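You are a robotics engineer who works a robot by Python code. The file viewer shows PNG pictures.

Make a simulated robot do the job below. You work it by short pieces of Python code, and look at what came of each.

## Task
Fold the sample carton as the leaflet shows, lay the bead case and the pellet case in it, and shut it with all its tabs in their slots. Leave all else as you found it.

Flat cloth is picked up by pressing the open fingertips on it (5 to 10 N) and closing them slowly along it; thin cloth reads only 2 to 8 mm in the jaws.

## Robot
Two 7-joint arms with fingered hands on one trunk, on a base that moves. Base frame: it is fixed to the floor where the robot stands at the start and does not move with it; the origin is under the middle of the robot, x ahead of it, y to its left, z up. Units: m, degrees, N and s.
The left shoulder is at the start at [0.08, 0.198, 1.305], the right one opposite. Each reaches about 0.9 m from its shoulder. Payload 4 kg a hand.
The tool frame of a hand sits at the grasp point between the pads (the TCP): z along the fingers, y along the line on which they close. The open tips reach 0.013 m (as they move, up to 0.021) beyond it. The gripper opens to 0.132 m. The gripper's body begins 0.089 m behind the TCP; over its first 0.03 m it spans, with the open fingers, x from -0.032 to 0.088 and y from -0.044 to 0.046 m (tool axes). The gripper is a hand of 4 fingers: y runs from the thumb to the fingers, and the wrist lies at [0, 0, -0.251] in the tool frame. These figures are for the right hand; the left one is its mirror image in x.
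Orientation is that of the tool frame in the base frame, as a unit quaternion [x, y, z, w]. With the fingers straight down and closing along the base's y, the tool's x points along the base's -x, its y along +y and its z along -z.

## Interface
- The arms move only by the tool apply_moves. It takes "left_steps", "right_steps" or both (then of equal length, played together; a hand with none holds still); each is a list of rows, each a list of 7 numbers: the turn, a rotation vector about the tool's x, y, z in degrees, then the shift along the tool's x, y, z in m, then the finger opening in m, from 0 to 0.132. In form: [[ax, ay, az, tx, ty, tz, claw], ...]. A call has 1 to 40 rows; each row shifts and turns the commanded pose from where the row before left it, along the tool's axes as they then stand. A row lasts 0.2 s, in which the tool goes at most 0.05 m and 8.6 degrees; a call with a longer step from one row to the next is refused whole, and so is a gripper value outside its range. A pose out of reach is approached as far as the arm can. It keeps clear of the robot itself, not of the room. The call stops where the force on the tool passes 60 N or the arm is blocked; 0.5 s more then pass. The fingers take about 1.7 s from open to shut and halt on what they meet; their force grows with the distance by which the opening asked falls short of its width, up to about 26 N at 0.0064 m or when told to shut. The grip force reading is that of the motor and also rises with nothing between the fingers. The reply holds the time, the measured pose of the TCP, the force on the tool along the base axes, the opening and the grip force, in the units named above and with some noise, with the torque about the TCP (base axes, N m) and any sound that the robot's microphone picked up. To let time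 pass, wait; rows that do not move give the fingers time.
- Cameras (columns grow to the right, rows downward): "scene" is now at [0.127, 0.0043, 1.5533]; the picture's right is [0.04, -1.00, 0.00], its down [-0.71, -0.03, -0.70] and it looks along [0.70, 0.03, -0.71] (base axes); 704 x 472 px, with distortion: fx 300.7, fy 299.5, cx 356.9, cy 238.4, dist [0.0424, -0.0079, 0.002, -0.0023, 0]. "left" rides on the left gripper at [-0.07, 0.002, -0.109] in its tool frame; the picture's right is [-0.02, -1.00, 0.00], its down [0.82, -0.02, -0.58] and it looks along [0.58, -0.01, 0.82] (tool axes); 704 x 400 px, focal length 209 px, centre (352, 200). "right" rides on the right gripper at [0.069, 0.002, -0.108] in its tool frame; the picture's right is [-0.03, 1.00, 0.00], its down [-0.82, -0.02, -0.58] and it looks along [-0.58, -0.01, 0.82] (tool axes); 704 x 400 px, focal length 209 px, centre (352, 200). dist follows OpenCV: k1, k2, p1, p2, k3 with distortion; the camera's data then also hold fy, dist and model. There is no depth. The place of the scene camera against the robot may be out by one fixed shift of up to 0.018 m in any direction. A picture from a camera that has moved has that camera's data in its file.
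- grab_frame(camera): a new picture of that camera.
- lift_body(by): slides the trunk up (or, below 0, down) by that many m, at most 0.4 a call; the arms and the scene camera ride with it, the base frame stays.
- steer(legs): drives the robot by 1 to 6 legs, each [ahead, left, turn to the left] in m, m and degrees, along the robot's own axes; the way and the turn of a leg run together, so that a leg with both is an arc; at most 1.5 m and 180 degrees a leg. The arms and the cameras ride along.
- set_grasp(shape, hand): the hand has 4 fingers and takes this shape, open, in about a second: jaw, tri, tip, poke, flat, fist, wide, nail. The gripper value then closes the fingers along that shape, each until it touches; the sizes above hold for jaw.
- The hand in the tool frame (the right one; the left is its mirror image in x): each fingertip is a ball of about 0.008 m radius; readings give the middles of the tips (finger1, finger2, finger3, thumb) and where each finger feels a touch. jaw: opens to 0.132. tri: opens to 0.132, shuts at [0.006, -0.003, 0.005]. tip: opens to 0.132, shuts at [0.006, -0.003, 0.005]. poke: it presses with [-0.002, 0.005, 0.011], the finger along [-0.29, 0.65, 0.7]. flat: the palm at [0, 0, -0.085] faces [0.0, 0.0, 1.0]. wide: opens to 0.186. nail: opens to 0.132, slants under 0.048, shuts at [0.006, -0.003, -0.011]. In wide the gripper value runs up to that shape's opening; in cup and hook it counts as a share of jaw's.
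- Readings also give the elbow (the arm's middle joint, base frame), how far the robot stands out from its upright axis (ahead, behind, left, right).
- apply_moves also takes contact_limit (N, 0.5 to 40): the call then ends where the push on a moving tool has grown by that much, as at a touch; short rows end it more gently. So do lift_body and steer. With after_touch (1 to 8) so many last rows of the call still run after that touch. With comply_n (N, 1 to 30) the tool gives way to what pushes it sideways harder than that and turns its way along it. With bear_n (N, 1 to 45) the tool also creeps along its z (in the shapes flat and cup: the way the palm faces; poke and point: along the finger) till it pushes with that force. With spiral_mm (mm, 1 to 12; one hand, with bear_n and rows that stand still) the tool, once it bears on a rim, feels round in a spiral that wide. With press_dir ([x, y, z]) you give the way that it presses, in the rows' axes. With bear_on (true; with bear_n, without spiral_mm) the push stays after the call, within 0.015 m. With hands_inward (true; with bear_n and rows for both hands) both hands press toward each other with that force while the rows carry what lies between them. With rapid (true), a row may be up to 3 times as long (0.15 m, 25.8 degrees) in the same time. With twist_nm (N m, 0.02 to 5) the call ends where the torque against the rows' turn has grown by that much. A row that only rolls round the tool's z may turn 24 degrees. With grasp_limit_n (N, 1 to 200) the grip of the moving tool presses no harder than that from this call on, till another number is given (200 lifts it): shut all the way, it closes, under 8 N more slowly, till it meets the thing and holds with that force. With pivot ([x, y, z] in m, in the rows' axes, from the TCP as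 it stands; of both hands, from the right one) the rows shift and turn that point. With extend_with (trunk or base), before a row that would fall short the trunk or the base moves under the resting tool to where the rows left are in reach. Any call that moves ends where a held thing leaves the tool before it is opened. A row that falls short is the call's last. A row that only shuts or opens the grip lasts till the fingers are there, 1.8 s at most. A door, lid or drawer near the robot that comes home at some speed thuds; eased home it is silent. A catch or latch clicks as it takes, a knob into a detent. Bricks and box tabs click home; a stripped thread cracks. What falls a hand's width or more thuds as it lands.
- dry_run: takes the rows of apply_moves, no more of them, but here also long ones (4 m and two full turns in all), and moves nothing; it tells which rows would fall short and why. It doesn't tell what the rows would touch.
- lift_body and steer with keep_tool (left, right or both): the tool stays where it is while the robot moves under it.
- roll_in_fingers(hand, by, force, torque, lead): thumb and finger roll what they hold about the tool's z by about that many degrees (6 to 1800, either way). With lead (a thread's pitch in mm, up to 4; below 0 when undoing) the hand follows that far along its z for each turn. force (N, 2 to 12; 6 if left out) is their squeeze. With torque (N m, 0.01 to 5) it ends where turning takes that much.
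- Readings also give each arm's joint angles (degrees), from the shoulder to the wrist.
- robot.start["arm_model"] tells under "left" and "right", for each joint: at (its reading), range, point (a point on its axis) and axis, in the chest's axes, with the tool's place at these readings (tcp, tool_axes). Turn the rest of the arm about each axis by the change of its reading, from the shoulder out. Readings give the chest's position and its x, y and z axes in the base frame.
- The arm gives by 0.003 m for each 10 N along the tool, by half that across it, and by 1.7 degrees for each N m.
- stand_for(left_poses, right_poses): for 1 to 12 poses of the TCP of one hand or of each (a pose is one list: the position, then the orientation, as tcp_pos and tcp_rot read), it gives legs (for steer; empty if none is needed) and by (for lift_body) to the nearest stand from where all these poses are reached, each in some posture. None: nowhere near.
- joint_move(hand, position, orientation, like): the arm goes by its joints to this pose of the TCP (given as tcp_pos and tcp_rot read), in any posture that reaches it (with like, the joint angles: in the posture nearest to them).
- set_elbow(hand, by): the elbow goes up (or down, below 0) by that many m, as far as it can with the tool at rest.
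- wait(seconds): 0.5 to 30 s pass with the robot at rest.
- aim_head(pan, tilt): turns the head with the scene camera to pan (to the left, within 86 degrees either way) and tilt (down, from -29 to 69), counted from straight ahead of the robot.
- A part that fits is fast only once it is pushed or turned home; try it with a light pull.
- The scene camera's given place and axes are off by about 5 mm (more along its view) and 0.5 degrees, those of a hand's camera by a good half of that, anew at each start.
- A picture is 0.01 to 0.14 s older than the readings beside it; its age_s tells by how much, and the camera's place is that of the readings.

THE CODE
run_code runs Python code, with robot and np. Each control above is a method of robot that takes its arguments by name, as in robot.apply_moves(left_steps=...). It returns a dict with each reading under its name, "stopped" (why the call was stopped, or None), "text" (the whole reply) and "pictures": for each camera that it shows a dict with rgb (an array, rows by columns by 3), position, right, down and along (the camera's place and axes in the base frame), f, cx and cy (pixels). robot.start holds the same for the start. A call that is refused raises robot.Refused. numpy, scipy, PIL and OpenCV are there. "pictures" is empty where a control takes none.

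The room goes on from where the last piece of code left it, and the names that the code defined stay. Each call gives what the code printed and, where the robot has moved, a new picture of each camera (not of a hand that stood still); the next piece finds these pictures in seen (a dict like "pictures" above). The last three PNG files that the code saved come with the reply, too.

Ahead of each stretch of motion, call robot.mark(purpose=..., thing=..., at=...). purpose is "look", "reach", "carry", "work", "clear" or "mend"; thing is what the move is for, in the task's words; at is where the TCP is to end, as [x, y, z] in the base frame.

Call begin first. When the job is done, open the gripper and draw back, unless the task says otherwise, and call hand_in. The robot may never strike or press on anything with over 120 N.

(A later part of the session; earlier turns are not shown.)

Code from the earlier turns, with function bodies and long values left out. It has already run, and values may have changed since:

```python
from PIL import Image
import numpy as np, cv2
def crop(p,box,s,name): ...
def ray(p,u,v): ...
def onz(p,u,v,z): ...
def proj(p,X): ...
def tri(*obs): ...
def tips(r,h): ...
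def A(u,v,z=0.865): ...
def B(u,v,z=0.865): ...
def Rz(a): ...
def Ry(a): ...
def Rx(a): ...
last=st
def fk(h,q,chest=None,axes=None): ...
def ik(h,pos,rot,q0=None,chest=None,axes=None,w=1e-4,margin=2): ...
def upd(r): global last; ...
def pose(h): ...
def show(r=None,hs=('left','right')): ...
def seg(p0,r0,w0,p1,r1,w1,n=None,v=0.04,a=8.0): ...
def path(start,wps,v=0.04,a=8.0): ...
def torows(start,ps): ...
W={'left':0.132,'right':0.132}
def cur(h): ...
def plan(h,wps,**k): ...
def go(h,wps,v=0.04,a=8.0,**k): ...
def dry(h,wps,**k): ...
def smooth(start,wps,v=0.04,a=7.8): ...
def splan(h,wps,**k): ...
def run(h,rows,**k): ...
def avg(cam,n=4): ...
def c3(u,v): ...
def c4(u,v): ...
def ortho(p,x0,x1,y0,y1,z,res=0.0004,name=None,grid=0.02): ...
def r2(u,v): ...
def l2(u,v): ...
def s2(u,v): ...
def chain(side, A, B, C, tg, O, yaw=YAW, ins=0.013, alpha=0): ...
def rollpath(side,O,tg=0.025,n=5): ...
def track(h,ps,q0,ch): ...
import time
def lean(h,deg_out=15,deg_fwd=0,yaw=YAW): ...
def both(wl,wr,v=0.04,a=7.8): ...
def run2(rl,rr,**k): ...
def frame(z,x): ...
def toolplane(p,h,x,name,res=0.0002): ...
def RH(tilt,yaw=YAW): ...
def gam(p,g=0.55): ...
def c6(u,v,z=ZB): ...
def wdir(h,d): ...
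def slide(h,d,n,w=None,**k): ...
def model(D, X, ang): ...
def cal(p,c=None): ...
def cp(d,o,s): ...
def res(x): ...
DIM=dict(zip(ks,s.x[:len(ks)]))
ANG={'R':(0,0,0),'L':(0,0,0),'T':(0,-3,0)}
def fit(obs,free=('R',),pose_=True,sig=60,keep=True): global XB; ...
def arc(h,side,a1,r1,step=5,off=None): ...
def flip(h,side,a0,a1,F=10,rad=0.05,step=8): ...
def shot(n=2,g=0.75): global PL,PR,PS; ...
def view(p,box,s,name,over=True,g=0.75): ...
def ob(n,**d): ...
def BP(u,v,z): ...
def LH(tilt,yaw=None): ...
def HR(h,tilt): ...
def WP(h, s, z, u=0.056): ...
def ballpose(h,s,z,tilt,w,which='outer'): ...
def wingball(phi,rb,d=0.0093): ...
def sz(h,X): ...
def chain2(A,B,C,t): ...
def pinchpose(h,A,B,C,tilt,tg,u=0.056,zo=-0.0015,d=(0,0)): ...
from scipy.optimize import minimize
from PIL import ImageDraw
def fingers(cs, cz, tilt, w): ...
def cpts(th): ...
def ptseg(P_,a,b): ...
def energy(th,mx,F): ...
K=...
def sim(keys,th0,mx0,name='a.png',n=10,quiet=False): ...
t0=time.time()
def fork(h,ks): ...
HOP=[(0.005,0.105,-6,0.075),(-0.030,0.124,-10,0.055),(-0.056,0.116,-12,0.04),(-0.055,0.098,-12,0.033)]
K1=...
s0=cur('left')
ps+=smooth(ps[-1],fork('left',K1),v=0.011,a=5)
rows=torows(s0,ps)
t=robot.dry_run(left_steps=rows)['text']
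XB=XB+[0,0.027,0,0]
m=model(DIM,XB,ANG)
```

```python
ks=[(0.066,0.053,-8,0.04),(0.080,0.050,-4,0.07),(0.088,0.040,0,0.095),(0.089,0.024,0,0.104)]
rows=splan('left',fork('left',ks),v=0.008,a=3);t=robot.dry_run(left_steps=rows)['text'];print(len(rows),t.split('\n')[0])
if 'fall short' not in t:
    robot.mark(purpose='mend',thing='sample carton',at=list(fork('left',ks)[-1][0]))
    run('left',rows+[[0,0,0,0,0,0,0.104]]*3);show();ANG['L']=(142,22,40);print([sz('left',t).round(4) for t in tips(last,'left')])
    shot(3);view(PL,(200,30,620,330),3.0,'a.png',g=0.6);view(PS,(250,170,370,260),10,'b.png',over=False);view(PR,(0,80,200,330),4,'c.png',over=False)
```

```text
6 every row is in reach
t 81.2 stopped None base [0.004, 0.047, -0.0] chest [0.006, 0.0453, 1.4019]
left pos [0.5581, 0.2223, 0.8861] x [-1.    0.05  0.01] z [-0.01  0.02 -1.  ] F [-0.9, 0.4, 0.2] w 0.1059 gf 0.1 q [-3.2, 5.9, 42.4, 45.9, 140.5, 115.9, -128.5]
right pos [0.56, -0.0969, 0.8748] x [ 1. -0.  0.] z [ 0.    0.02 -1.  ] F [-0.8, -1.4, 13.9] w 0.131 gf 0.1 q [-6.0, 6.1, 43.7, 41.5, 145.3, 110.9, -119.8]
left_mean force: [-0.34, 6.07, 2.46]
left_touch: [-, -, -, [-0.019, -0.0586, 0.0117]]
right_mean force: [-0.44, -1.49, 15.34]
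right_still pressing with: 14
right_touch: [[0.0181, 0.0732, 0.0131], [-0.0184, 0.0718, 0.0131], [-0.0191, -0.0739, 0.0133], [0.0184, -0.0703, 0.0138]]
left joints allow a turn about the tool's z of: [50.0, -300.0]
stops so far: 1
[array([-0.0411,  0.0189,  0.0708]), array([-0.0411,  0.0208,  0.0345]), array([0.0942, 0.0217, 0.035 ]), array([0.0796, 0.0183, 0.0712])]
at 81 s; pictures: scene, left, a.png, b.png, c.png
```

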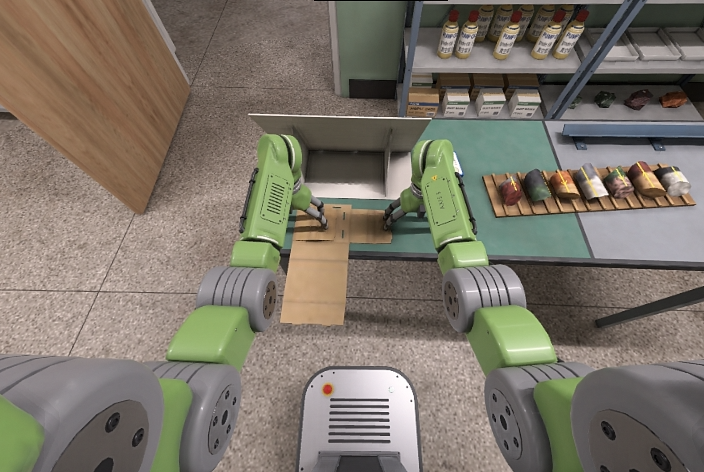

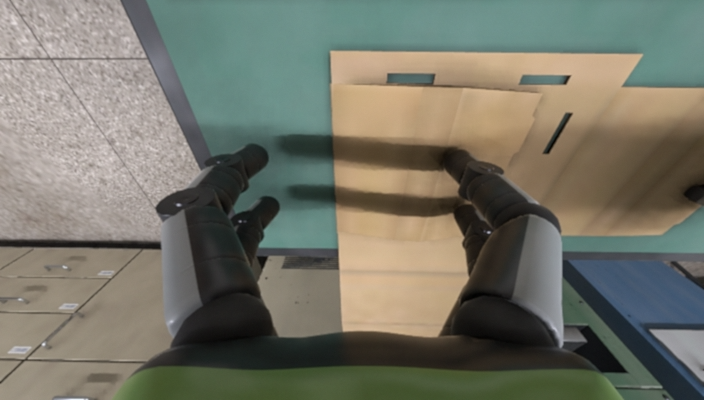

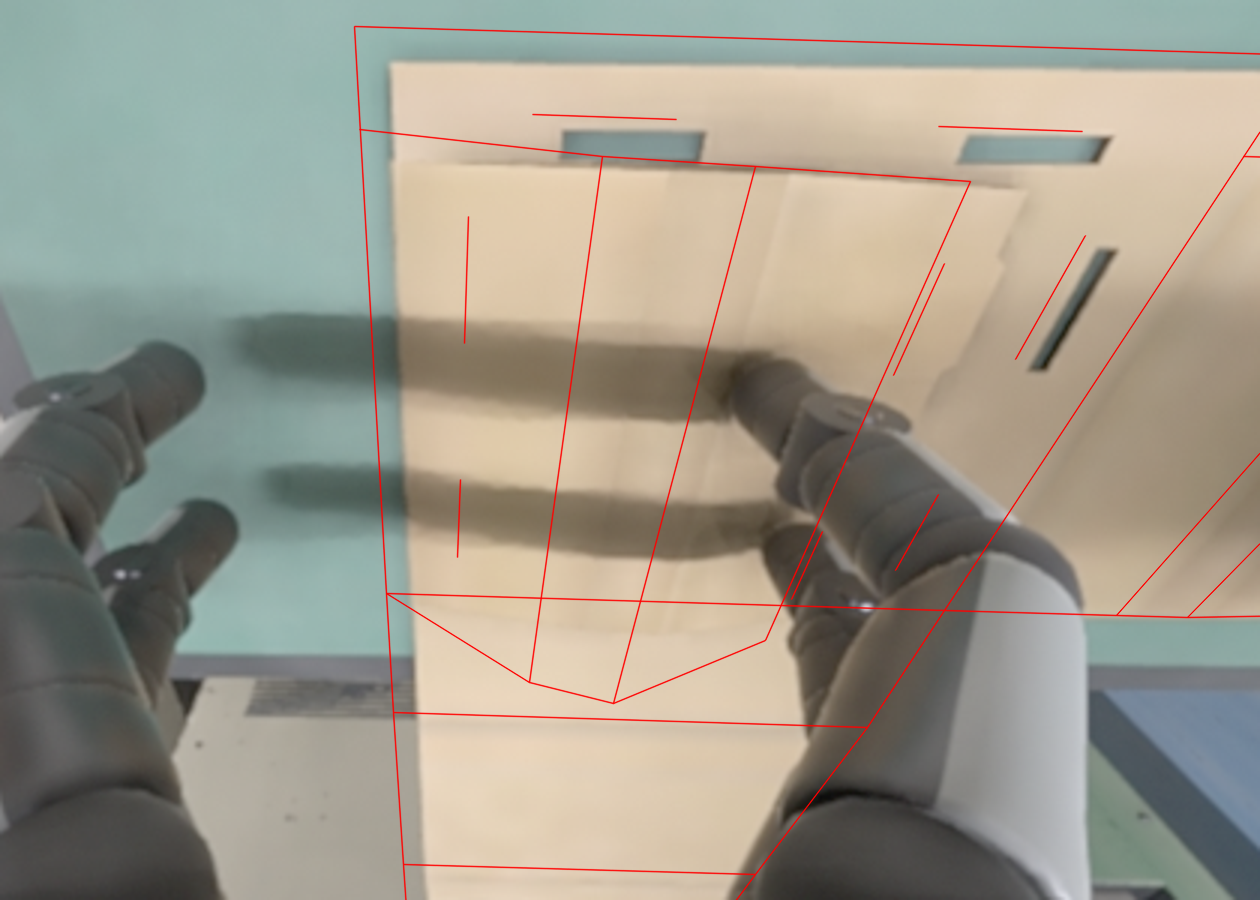

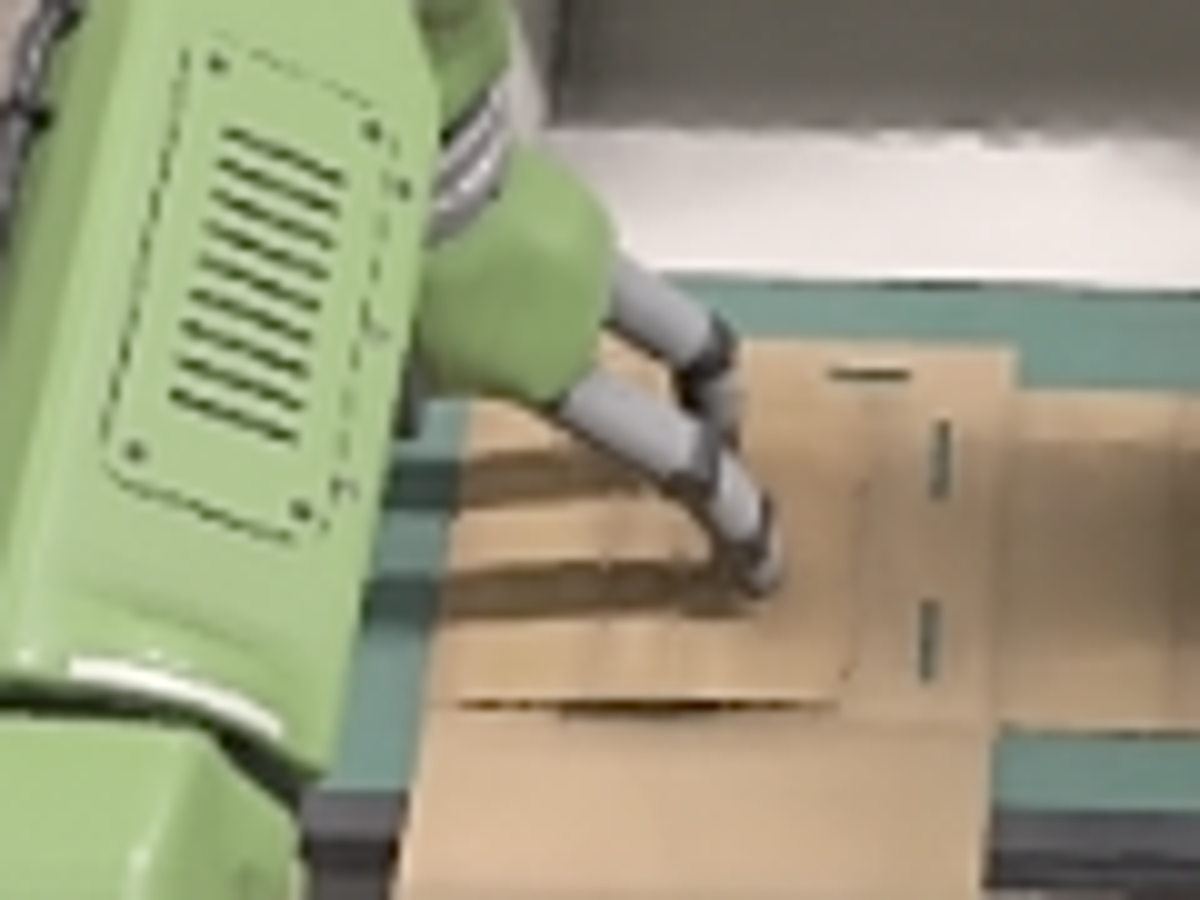

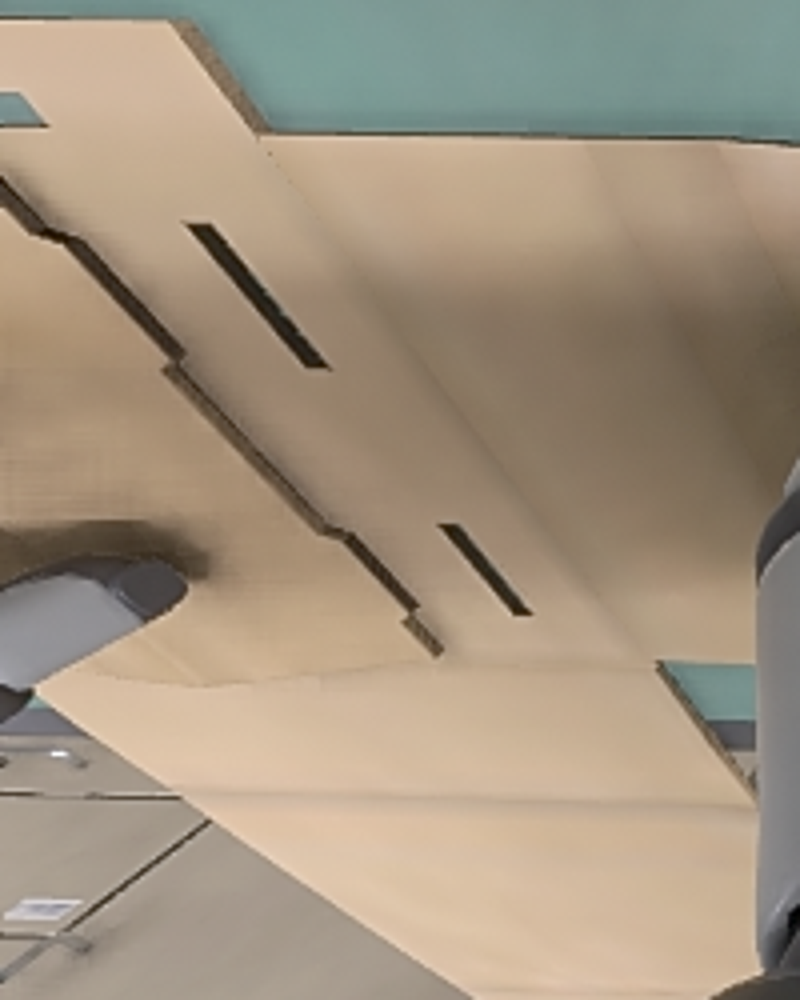

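```python
r=upd(robot.wait(seconds=0.6));show()
shot(3);view(PL,(280,30,660,290),3.5,'a.png',g=0.9,over=False);view(PS,(270,190,370,260),12,'b.png',over=False);view(PR,(0,60,160,290),5,'c.png',over=False,g=0.9)
print([sz('left',t).round(4) for t in tips(last,'left')])
```

```text
t 81.9 stopped None base [0.004, 0.047, -0.0] chest [0.0076, 0.045, 1.4029]
left pos [0.5592, 0.22, 0.8859] x [-1.    0.05  0.  ] z [ 0.    0.02 -1.  ] F [-0.7, -0.1, 1.3] w 0.107 gf 12.3 q [-3.2, 5.7, 42.5, 46.1, 140.5, 115.9, -128.3]
right pos [0.5598, -0.0965, 0.8739] x [ 1. -0. -0.] z [-0.    0.02 -1.  ] F [0.4, -3.1, 13.5] w 0.1304 gf 0.0 q [-6.2, 6.3, 43.7, 41.2, 144.9, 111.0, -119.8]
left_mean force: [0.12, 0.26, 1.24]
left_touch: [-, -, [0.018, -0.064, 0.0133], [-0.018, -0.0584, 0.0125]]
right_mean force: [-0.26, -2.6, 14.01]
right_still pressing with: 14
right_touch: [[0.0184, 0.073, 0.0138], [-0.0181, 0.0726, 0.0132], [-0.0181, -0.0741, 0.0113], [0.0179, -0.0719, 0.0123]]
stops so far: 1
[array([-0.0389,  0.0189,  0.0718]), array([-0.0369,  0.021 ,  0.036 ]), array([0.0834, 0.019 , 0.0362]), array([0.0818, 0.0182, 0.0727])]
at 82 s; pictures: scene, a.png, b.png, c.png
```

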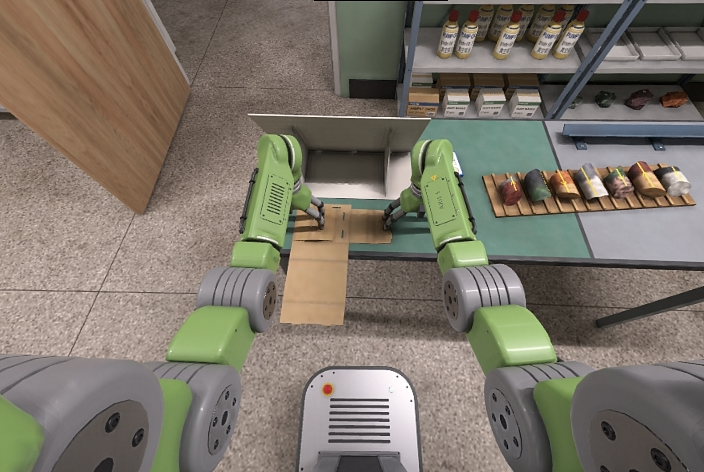

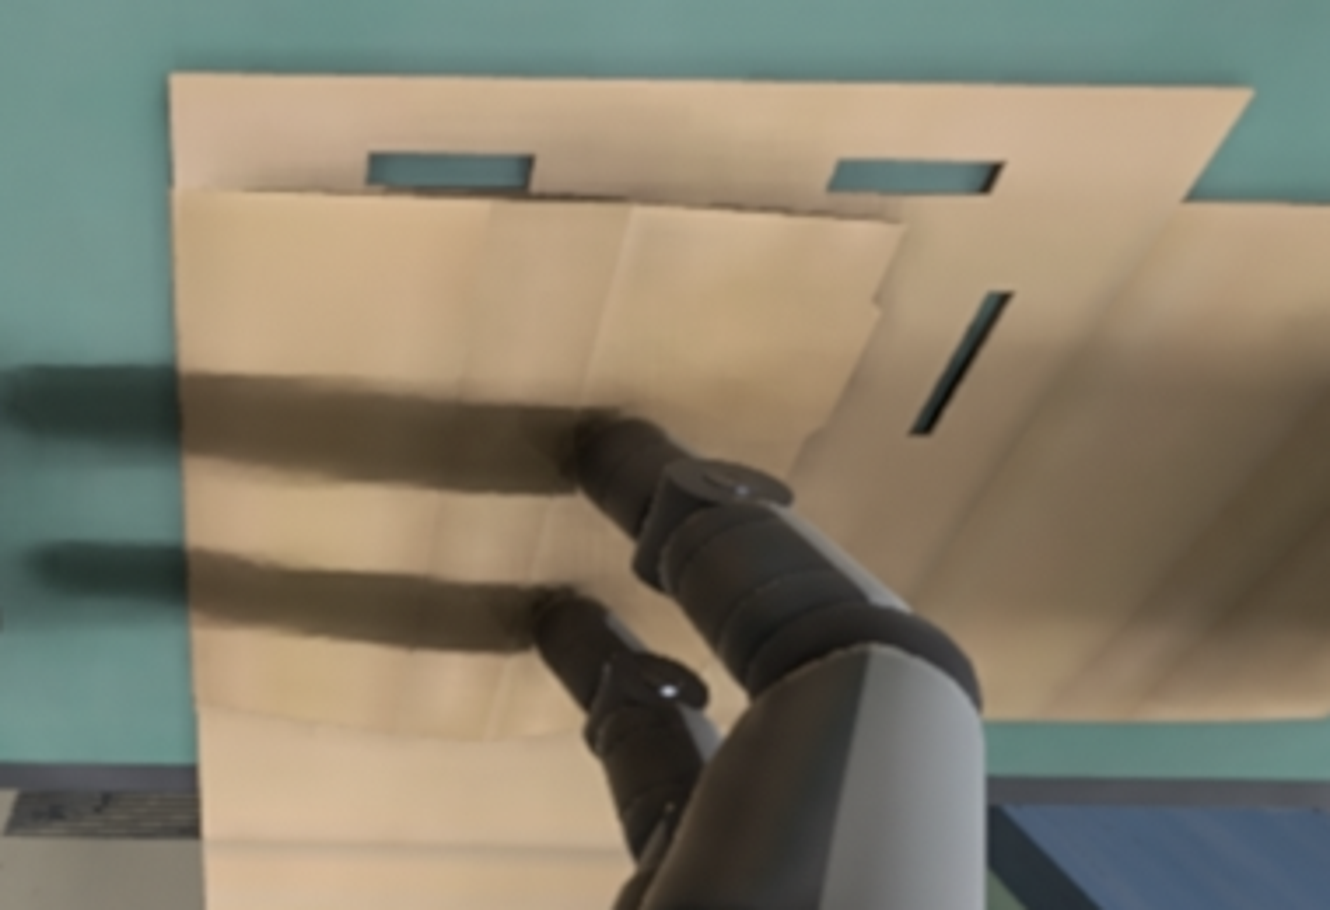

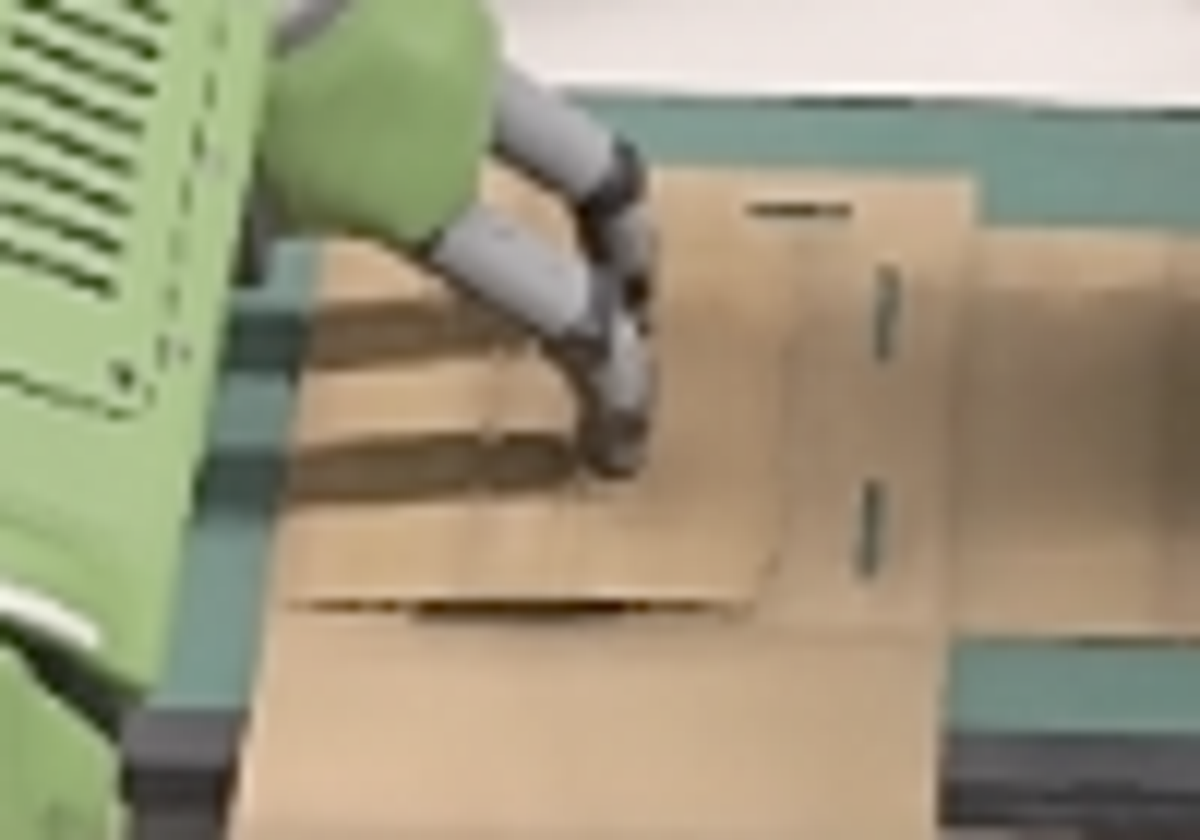

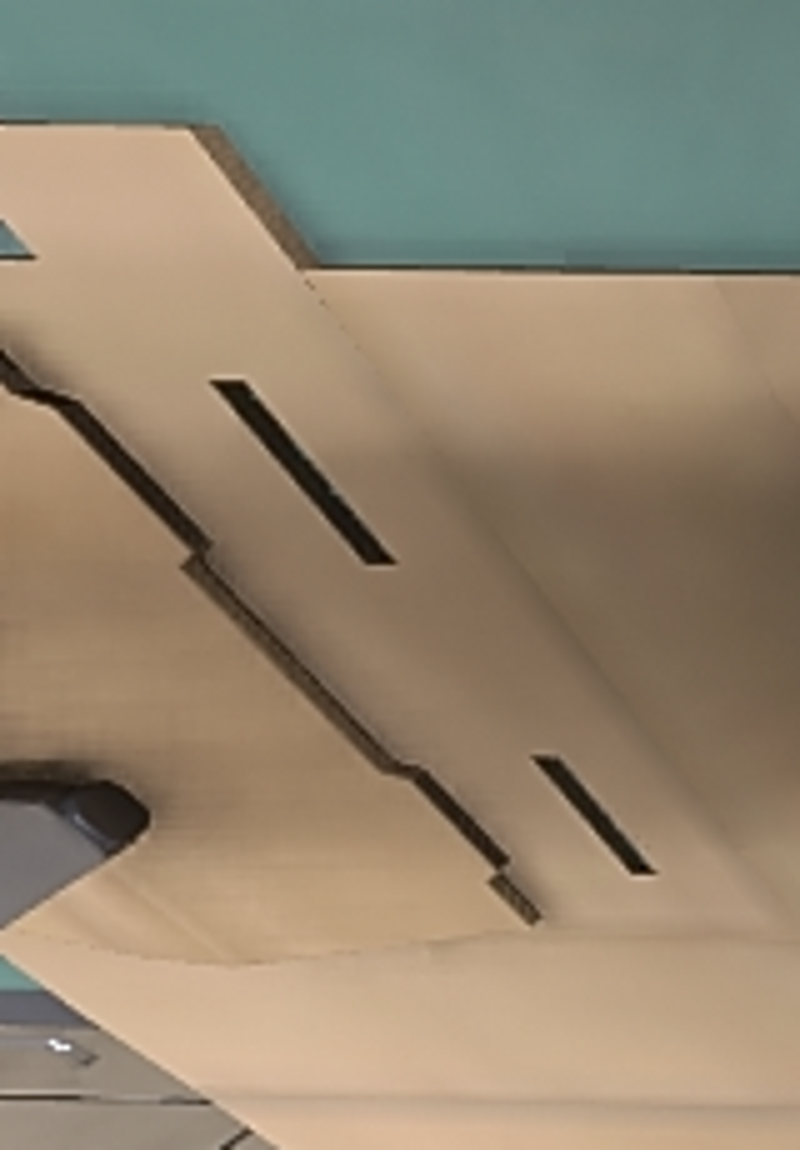

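```python
XB=XB+[-0.003,-0.006,1,0];ANG['L']=(168,8,15)
fit([ob('a',bFL=(170,74),bFR=(1254,89),LAf=(173,190),RAf=(1185,202),LBf=(490,198),LCf=(633,205),LDf=(906,225),LCn=(487,741),RS3=(1002,292),RS2=(920,435),bNL=(197,705),LF0=(368,170),LF1=(532,171)),
     ob('b',LDn=(750,600),bNL=(270,615),bNR=(950,638),bFR=(977,178)),
     ob('c',bFR=(192,127),RAf=(298,270),RS3=(228,380),RS2=(380,563),RS1=(546,757),RS0=(642,874),LDn=(530,925),LCn=(240,965))],free=('L',))
m=model(DIM,XB,ANG);print([sz('left',m[k]).round(4) for k in('LBn','LCn','LDn')]);print([sz('left',t).round(4) for t in tips(last,'left')])
print([sz('right',t).round(4) for t in tips(last,'right')])
```

```text
pose [ 0.4976  0.0781 -1.7358  0.8622] {'L': array([170.1,   2.4,  16. ])} rms 0.84
[array([ 0.0479,  0.0091, -0.    ]), array([ 0.068 ,  0.0118, -0.    ]), array([0.1139, 0.0049, 0.0033])]
[array([-0.0458,  0.0189,  0.0761]), array([-0.0445,  0.021 ,  0.0403]), array([0.0757, 0.019 , 0.0381]), array([0.0749, 0.0182, 0.0746])]
[array([-0.244 ,  0.0052,  0.0875]), array([-0.2449,  0.0051,  0.0521]), array([-0.1015,  0.0077,  0.0472]), array([-0.0995,  0.008 ,  0.0838])]
at 82 s; pictures: none, as the robot has not moved
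```

```python
ks=[(0.080,0.035,0,0.104),(0.090,0.070,0,0.104),(0.105,0.095,0,0.11)]
rows=splan('left',fork('left',ks),v=0.016,a=3);t=robot.dry_run(left_steps=rows)['text'];print(len(rows),t.split('\n')[0])
if 'fall short' not in t:
    robot.mark(purpose='mend',thing='sample carton',at=list(fork('left',ks)[-1][0]))
    run('left',rows+[[0,0,0,0,0,0,0.11]]*2);show();ANG['L']=(135,10,25);print([sz('left',t).round(4) for t in tips(last,'left')])
    shot(3);view(PL,(200,30,620,330),3.0,'a.png',g=0.8);view(PS,(250,170,370,260),10,'b.png',over=False)
```

```text
6 every row is in reach
t 82.8 stopped stopped in row 2 (left hand): the held thing left the tool; the commanded pose is now the measured one base [0.004, 0.0472, -0.0] chest [0.0065, 0.0444, 1.4022]
left pos [0.5596, 0.2177, 0.8929] x [-1.    0.05  0.  ] z [-0.    0.01 -1.  ] F [-0.4, -0.6, 1.2] w 0.1006 gf 0.1 q [-3.4, 5.3, 43.6, 46.5, 140.0, 117.4, -128.9]
right pos [0.5586, -0.0957, 0.8734] x [ 1. -0.  0.] z [ 0.    0.02 -1.  ] F [-0.8, -0.5, 13.0] w 0.1316 gf 0.0 q [-6.3, 6.0, 43.6, 41.5, 145.0, 110.7, -119.6]
left_touch: [-, -, -, [-0.0173, -0.0584, 0.0122]]
right_still pressing with: 14
right_touch: [[0.0174, 0.0754, 0.0106], [-0.0176, 0.0753, 0.0097], [-0.0178, -0.075, 0.0107], [0.0183, -0.0765, 0.0115]]
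left joints allow a turn about the tool's z of: [50.0, -300.0]
stops so far: 1
stopped in row 2 (left hand): the held thing left the tool; the commanded pose is now the measured one
[array([-0.0434,  0.0272,  0.0769]), array([-0.0438,  0.0274,  0.0406]), array([0.0829, 0.0262, 0.0384]), array([0.0771, 0.0256, 0.0752])]
at 83 s; pictures: scene, left, a.png, b.png
```

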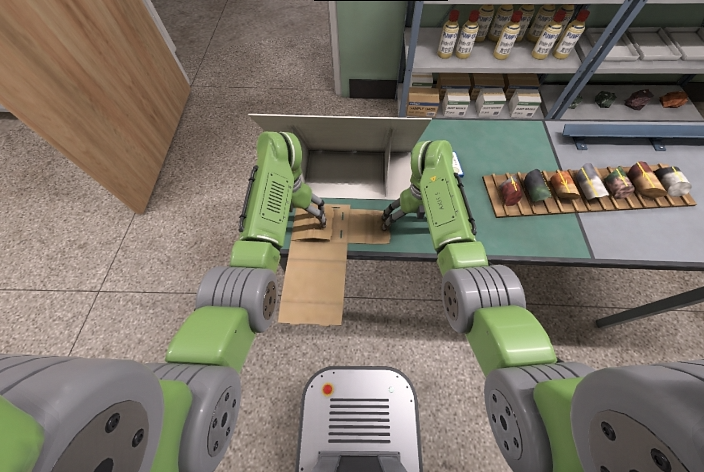

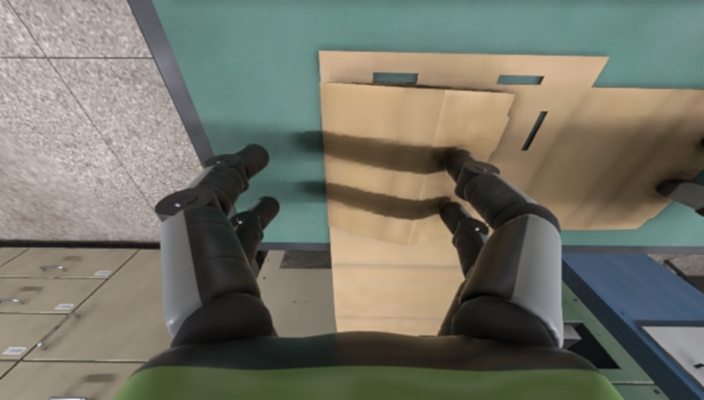

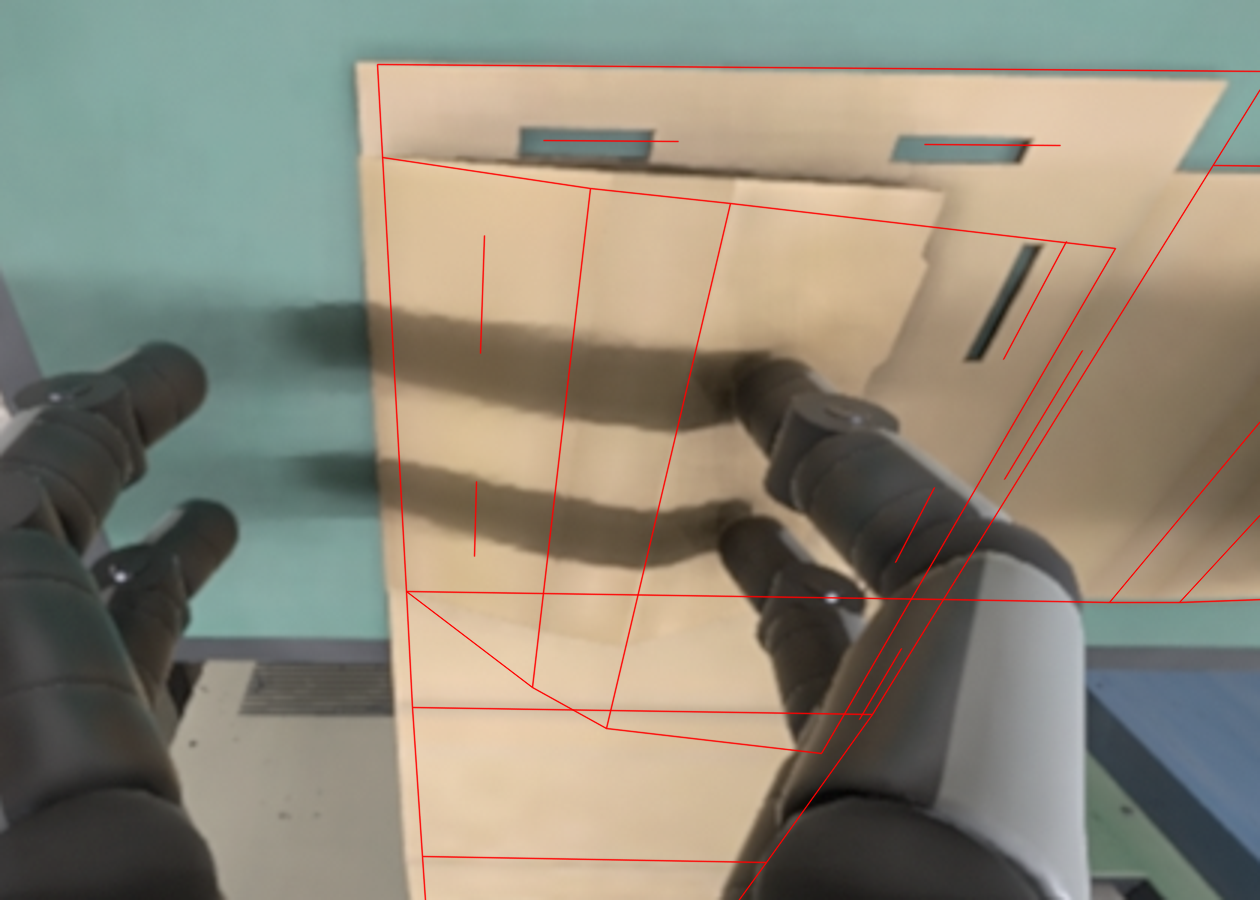

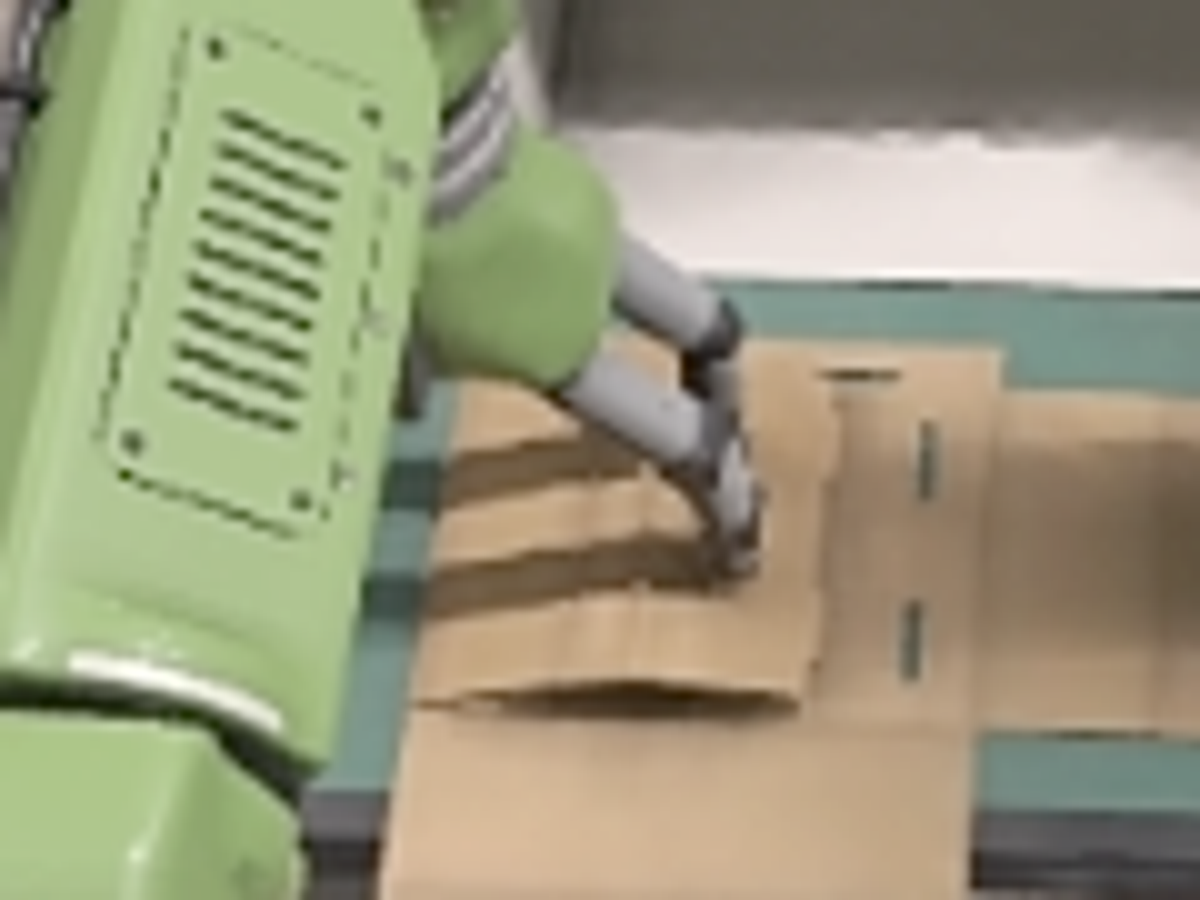

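```python
W['left']=0.104;XB=XB+[0,0.003,-0.3,0]
ks=[(0.088,0.060,0,0.11),(0.105,0.095,0,0.115)]
rows=splan('left',fork('left',ks),v=0.016,a=3)
robot.mark(purpose='mend',thing='sample carton',at=list(fork('left',ks)[-1][0]))
run('left',rows+[[0,0,0,0,0,0,0.115]]*2);show();ANG['L']=(125,10,30);print([sz('left',t).round(4) for t in tips(last,'left')])
shot(3);view(PL,(200,30,620,330),3.0,'a.png',g=0.8);view(PS,(250,170,370,260),10,'b.png',over=False)
```

```text
t 84.3 stopped None base [0.004, 0.0471, -0.0] chest [0.0072, 0.0462, 1.4016]
left pos [0.5571, 0.1978, 0.9618] x [-1.    0.04  0.  ] z [ 0.  0. -1.] F [0.2, 0.7, 1.4] w 0.1131 gf 0.1 q [-5.6, 2.6, 54.5, 46.9, 132.2, 131.1, -134.4]
right pos [0.5585, -0.0957, 0.8738] x [1. 0. 0.] z [ 0.    0.02 -1.  ] F [-1.4, -0.1, 15.1] w 0.1318 gf 0.1 q [-6.2, 6.2, 43.6, 41.4, 145.0, 110.7, -119.6]
left_mean force: [-0.2, -0.2, 0.1]
right_mean force: [-0.78, 0.03, 14.85]
right_still pressing with: 14
right_touch: [[0.0174, 0.0754, 0.0121], [-0.0183, 0.0756, 0.0122], [-0.0178, -0.0752, 0.0107], [0.0176, -0.0755, 0.0108]]
left joints allow a turn about the tool's z of: [40.0, -320.0]
stops so far: 1
[array([-0.0256,  0.0955,  0.0736]), array([-0.0257,  0.0944,  0.0377]), array([0.1038, 0.0953, 0.0368]), array([0.1056, 0.0952, 0.0728])]
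at 84 s; pictures: scene, left, a.png, b.png
```

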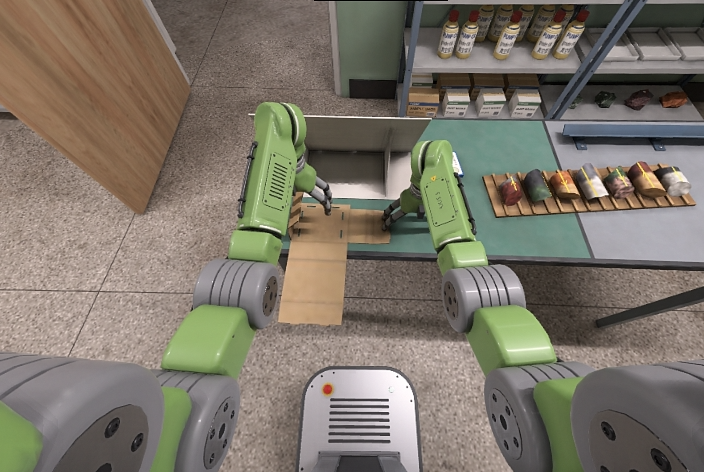

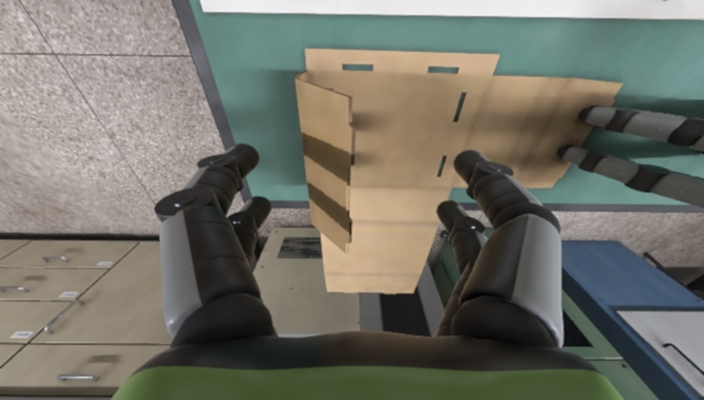

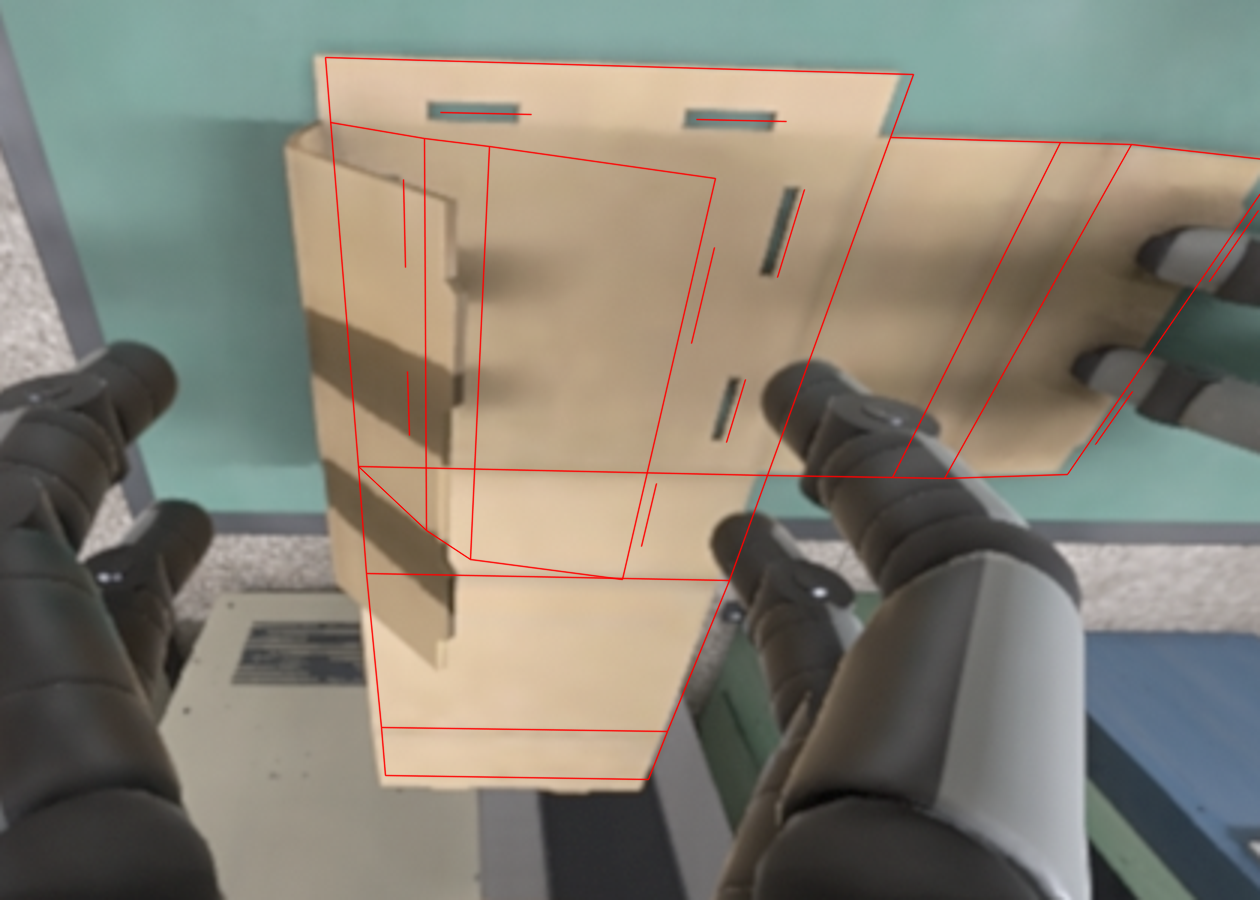

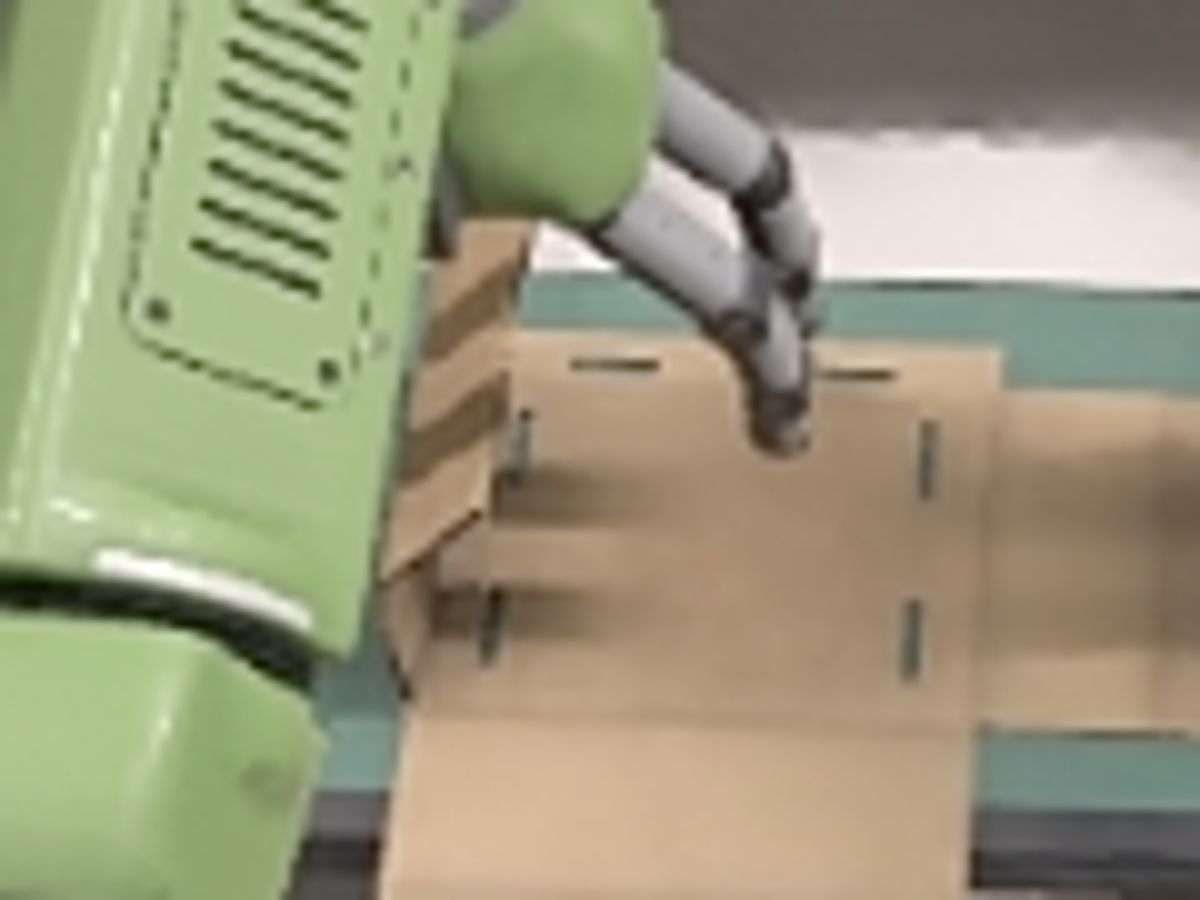

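```python
ANG['L']=(88,10,37)
fit([ob('a',bFL=(315,56),bFR=(899,74),LAf=(321,122),RAf=(880,137),LCf=(295,147),LDf=(456,201),LDn=(447,668),RS3=(792,187),RS2=(767,275),RS1=(734,378),RS0=(718,440),LF0=(428,111),LF1=(519,113)),
     ob('b',LDn=(487,512),LCn=(388,580),bNL=(410,700),bNR=(977,732),bFR=(1003,347),LS0=(486,662),LS3=(527,410))],free=('L',))
m=model(DIM,XB,ANG);print([sz('left',m[k]).round(4) for k in('LBn','LCn','LDn')]);print([sz('right',t).round(4) for t in tips(last,'right')])
```

```text
pose [ 0.4978  0.0843 -2.0264  0.8622] {'L': array([88.5, 27.2, 16.8])} rms 0.4
[array([-0.0013,  0.0494,  0.    ]), array([0.0075, 0.0676, 0.    ]), array([0.0389, 0.1018, 0.0033])]
[array([-0.2516,  0.0057,  0.0873]), array([-0.2534,  0.0061,  0.0512]), array([-0.1033,  0.0083,  0.0461]), array([-0.1016,  0.0077,  0.0832])]
at 84 s; pictures: none, as the robot has not moved
```

```python
ANG['L']=(90,12,31)
wps=[ballpose('left',0.028,0.089,18,0.07,'mid'),ballpose('left',0.020,0.086,32,0.03,'mid')]
rows=splan('left',wps,v=0.015,a=6);t=robot.dry_run(left_steps=rows)['text'];print(len(rows),t.split('\n')[0])
robot.mark(purpose='mend',thing='sample carton',at=list(wps[-1][0]))
run('left',rows+[[0,0,0,0,0,0,0.0]]);show();print([sz('left',t).round(4) for t in tips(last,'left')])
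shot(3);view(PL,(200,30,560,330),3.3,'a.png',g=0.6)
wps=[pinchpose('left',*k,0.024) for k in((65,35,40,50),(35,52,58,57),(7,70,73,62))]
print(robot.dry_run(left_steps=splan('left',wps,v=0.012,a=5))['text'])
```

```text
6 every row is in reach
t 88.2 stopped None base [0.004, 0.0471, -0.0] chest [0.0076, 0.0462, 1.4015]
left pos [0.5579, 0.2181, 0.9513] x [-1.    0.03  0.  ] z [ 0.01  0.53 -0.85] F [-0.6, -0.3, 0.4] w 0.0015 gf 26.5 q [-18.7, 8.5, 49.7, 36.0, 102.8, 128.6, -123.8]
right pos [0.5599, -0.0954, 0.8729] x [1. 0. 0.] z [ 0.    0.02 -1.  ] F [-0.2, 1.7, 12.7] w 0.1308 gf 0.1 q [-6.3, 6.2, 43.6, 41.3, 144.9, 110.8, -119.6]
left_touch: [[-0.0182, 0.001, 0.0053], [0.0182, 0.0008, 0.0038], [0.0181, -0.0025, 0.0029], [-0.0181, -0.0033, 0.0047]]
right_still pressing with: 14
right_touch: [[0.0181, 0.0732, 0.0113], [-0.0185, 0.0735, 0.0124], [-0.0193, -0.0746, 0.0106], [0.0183, -0.0757, 0.0116]]
left joints allow a turn about the tool's z of: [60.0, -310.0]
stops so far: 1
[array([0.0157, 0.0882, 0.0732]), array([0.0165, 0.089 , 0.037 ]), array([0.0265, 0.083 , 0.0367]), array([0.0266, 0.0837, 0.0736])]
every row is in reach
left fingertips at the last pose, as now bent (base frame): [[0.579, 0.279, 0.901], [0.543, 0.28, 0.901], [0.543, 0.274, 0.891], [0.579, 0.273, 0.891]]
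at 88 s; pictures: scene, left, a.png
```

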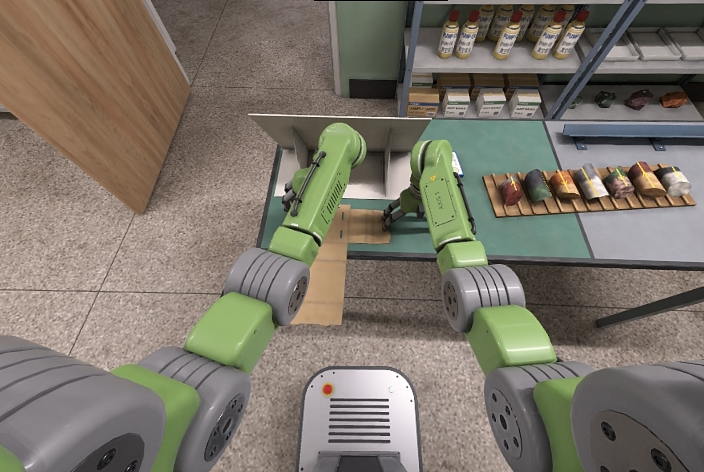

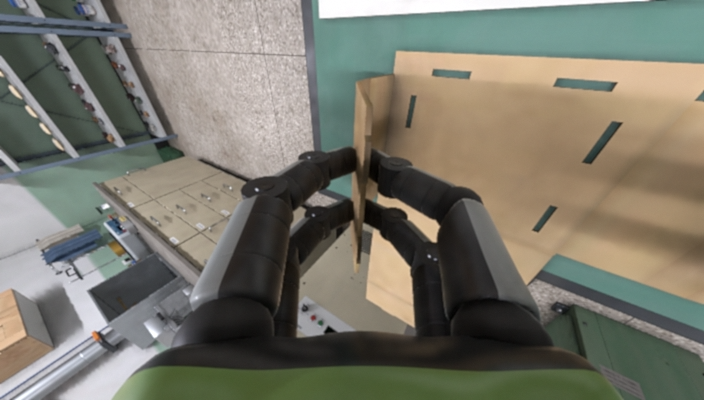

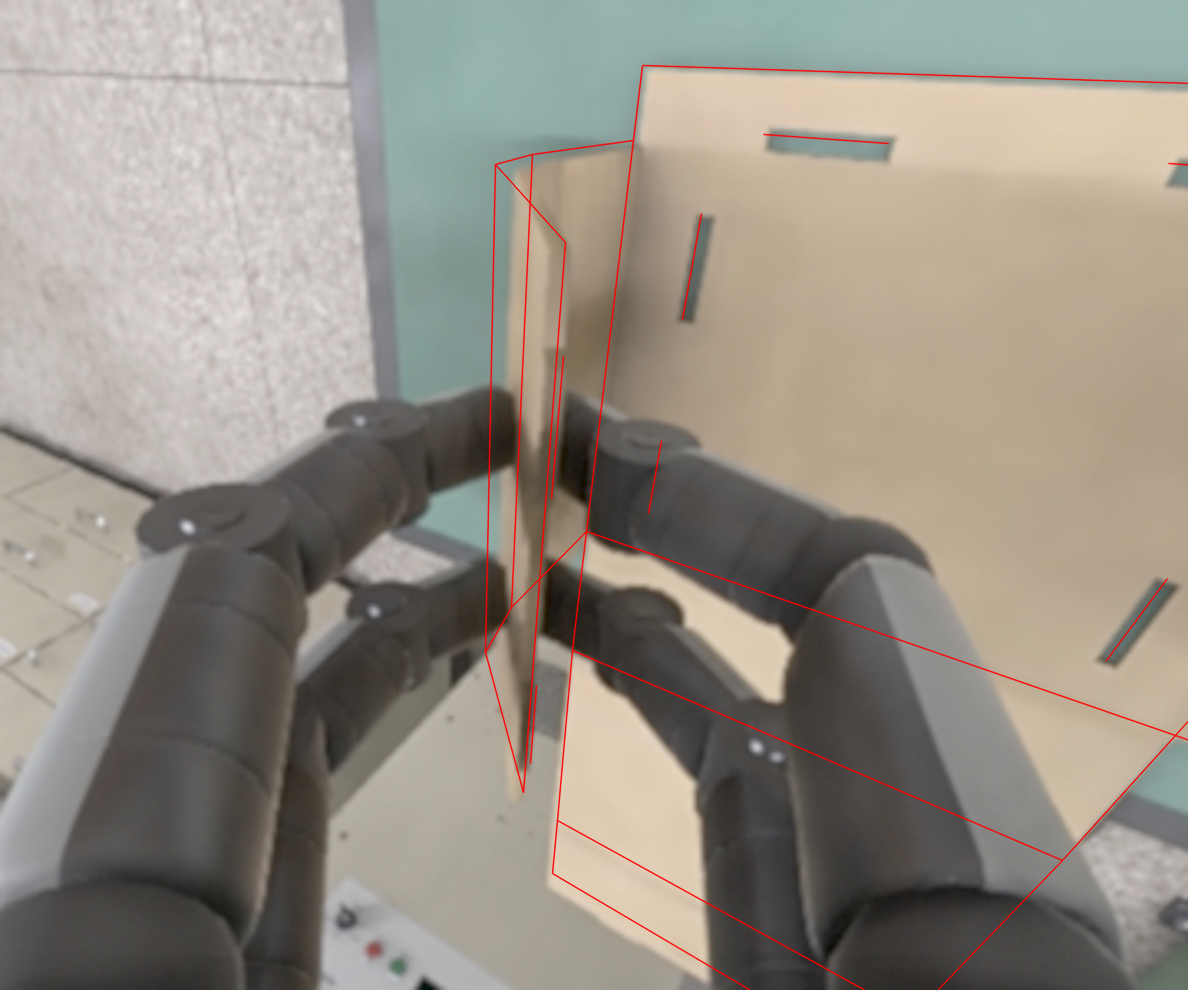

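```python
XB=XB+[0,-0.0012,0,0]
wps=[pinchpose('left',*k,0.023,zo=0.0045,d=(0,0.0015)) for k in((65,32,42,48),(35,52,58,56),(7,69,74,62))]
rows=splan('left',wps,v=0.010,a=5)
robot.mark(purpose='work',thing='sample carton',at=list(wps[-1][0]))
run('left',rows+[[0,0,0,0,0,0,0.0]]*2);show();print([sz('left',t).round(4) for t in tips(last,'left')]);ANG['L']=(7,69,74)
shot(3);view(PL,(200,30,620,330),3.0,'a.png',g=0.6);view(PS,(250,170,370,260),10,'b.png',over=False)
```

```text
t 90.9 stopped None base [0.004, 0.047, -0.0] chest [0.0075, 0.0463, 1.4015]
left pos [0.5622, 0.2683, 0.9037] x [-1.    0.04 -0.  ] z [ 0.03  0.89 -0.46] F [0.3, 4.3, 3.1] w 0.0017 gf 26.0 q [-22.9, 33.7, 14.6, 17.6, 84.1, 117.7, -98.3]
right pos [0.5597, -0.0956, 0.8728] x [ 1. -0.  0.] z [ 0.    0.02 -1.  ] F [0.0, -0.7, 14.1] w 0.131 gf 0.0 q [-6.3, 6.2, 43.6, 41.4, 145.0, 110.7, -119.6]
left_mean force: [0.37, 5.04, 4.13]
left_touch: [[-0.0178, 0.0008, 0.0049], [0.0181, 0.0013, 0.0045], [0.0181, -0.0017, 0.0027], [-0.0177, -0.0019, 0.0032]]
right_mean force: [-0.29, -0.45, 13.06]
right_still pressing with: 14
right_touch: [[0.0182, 0.076, 0.0122], [-0.018, 0.0737, 0.0116], [-0.0186, -0.075, 0.0107], [0.0183, -0.0768, 0.0111]]
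left joints allow a turn about the tool's z of: [80.0, -270.0]
stops so far: 1
[array([-0.0356,  0.0443,  0.0757]), array([-0.0358,  0.0458,  0.0395]), array([-0.0292,  0.0342,  0.0392]), array([-0.0285,  0.0348,  0.0761])]
at 91 s; pictures: scene, left, a.png, b.png
```

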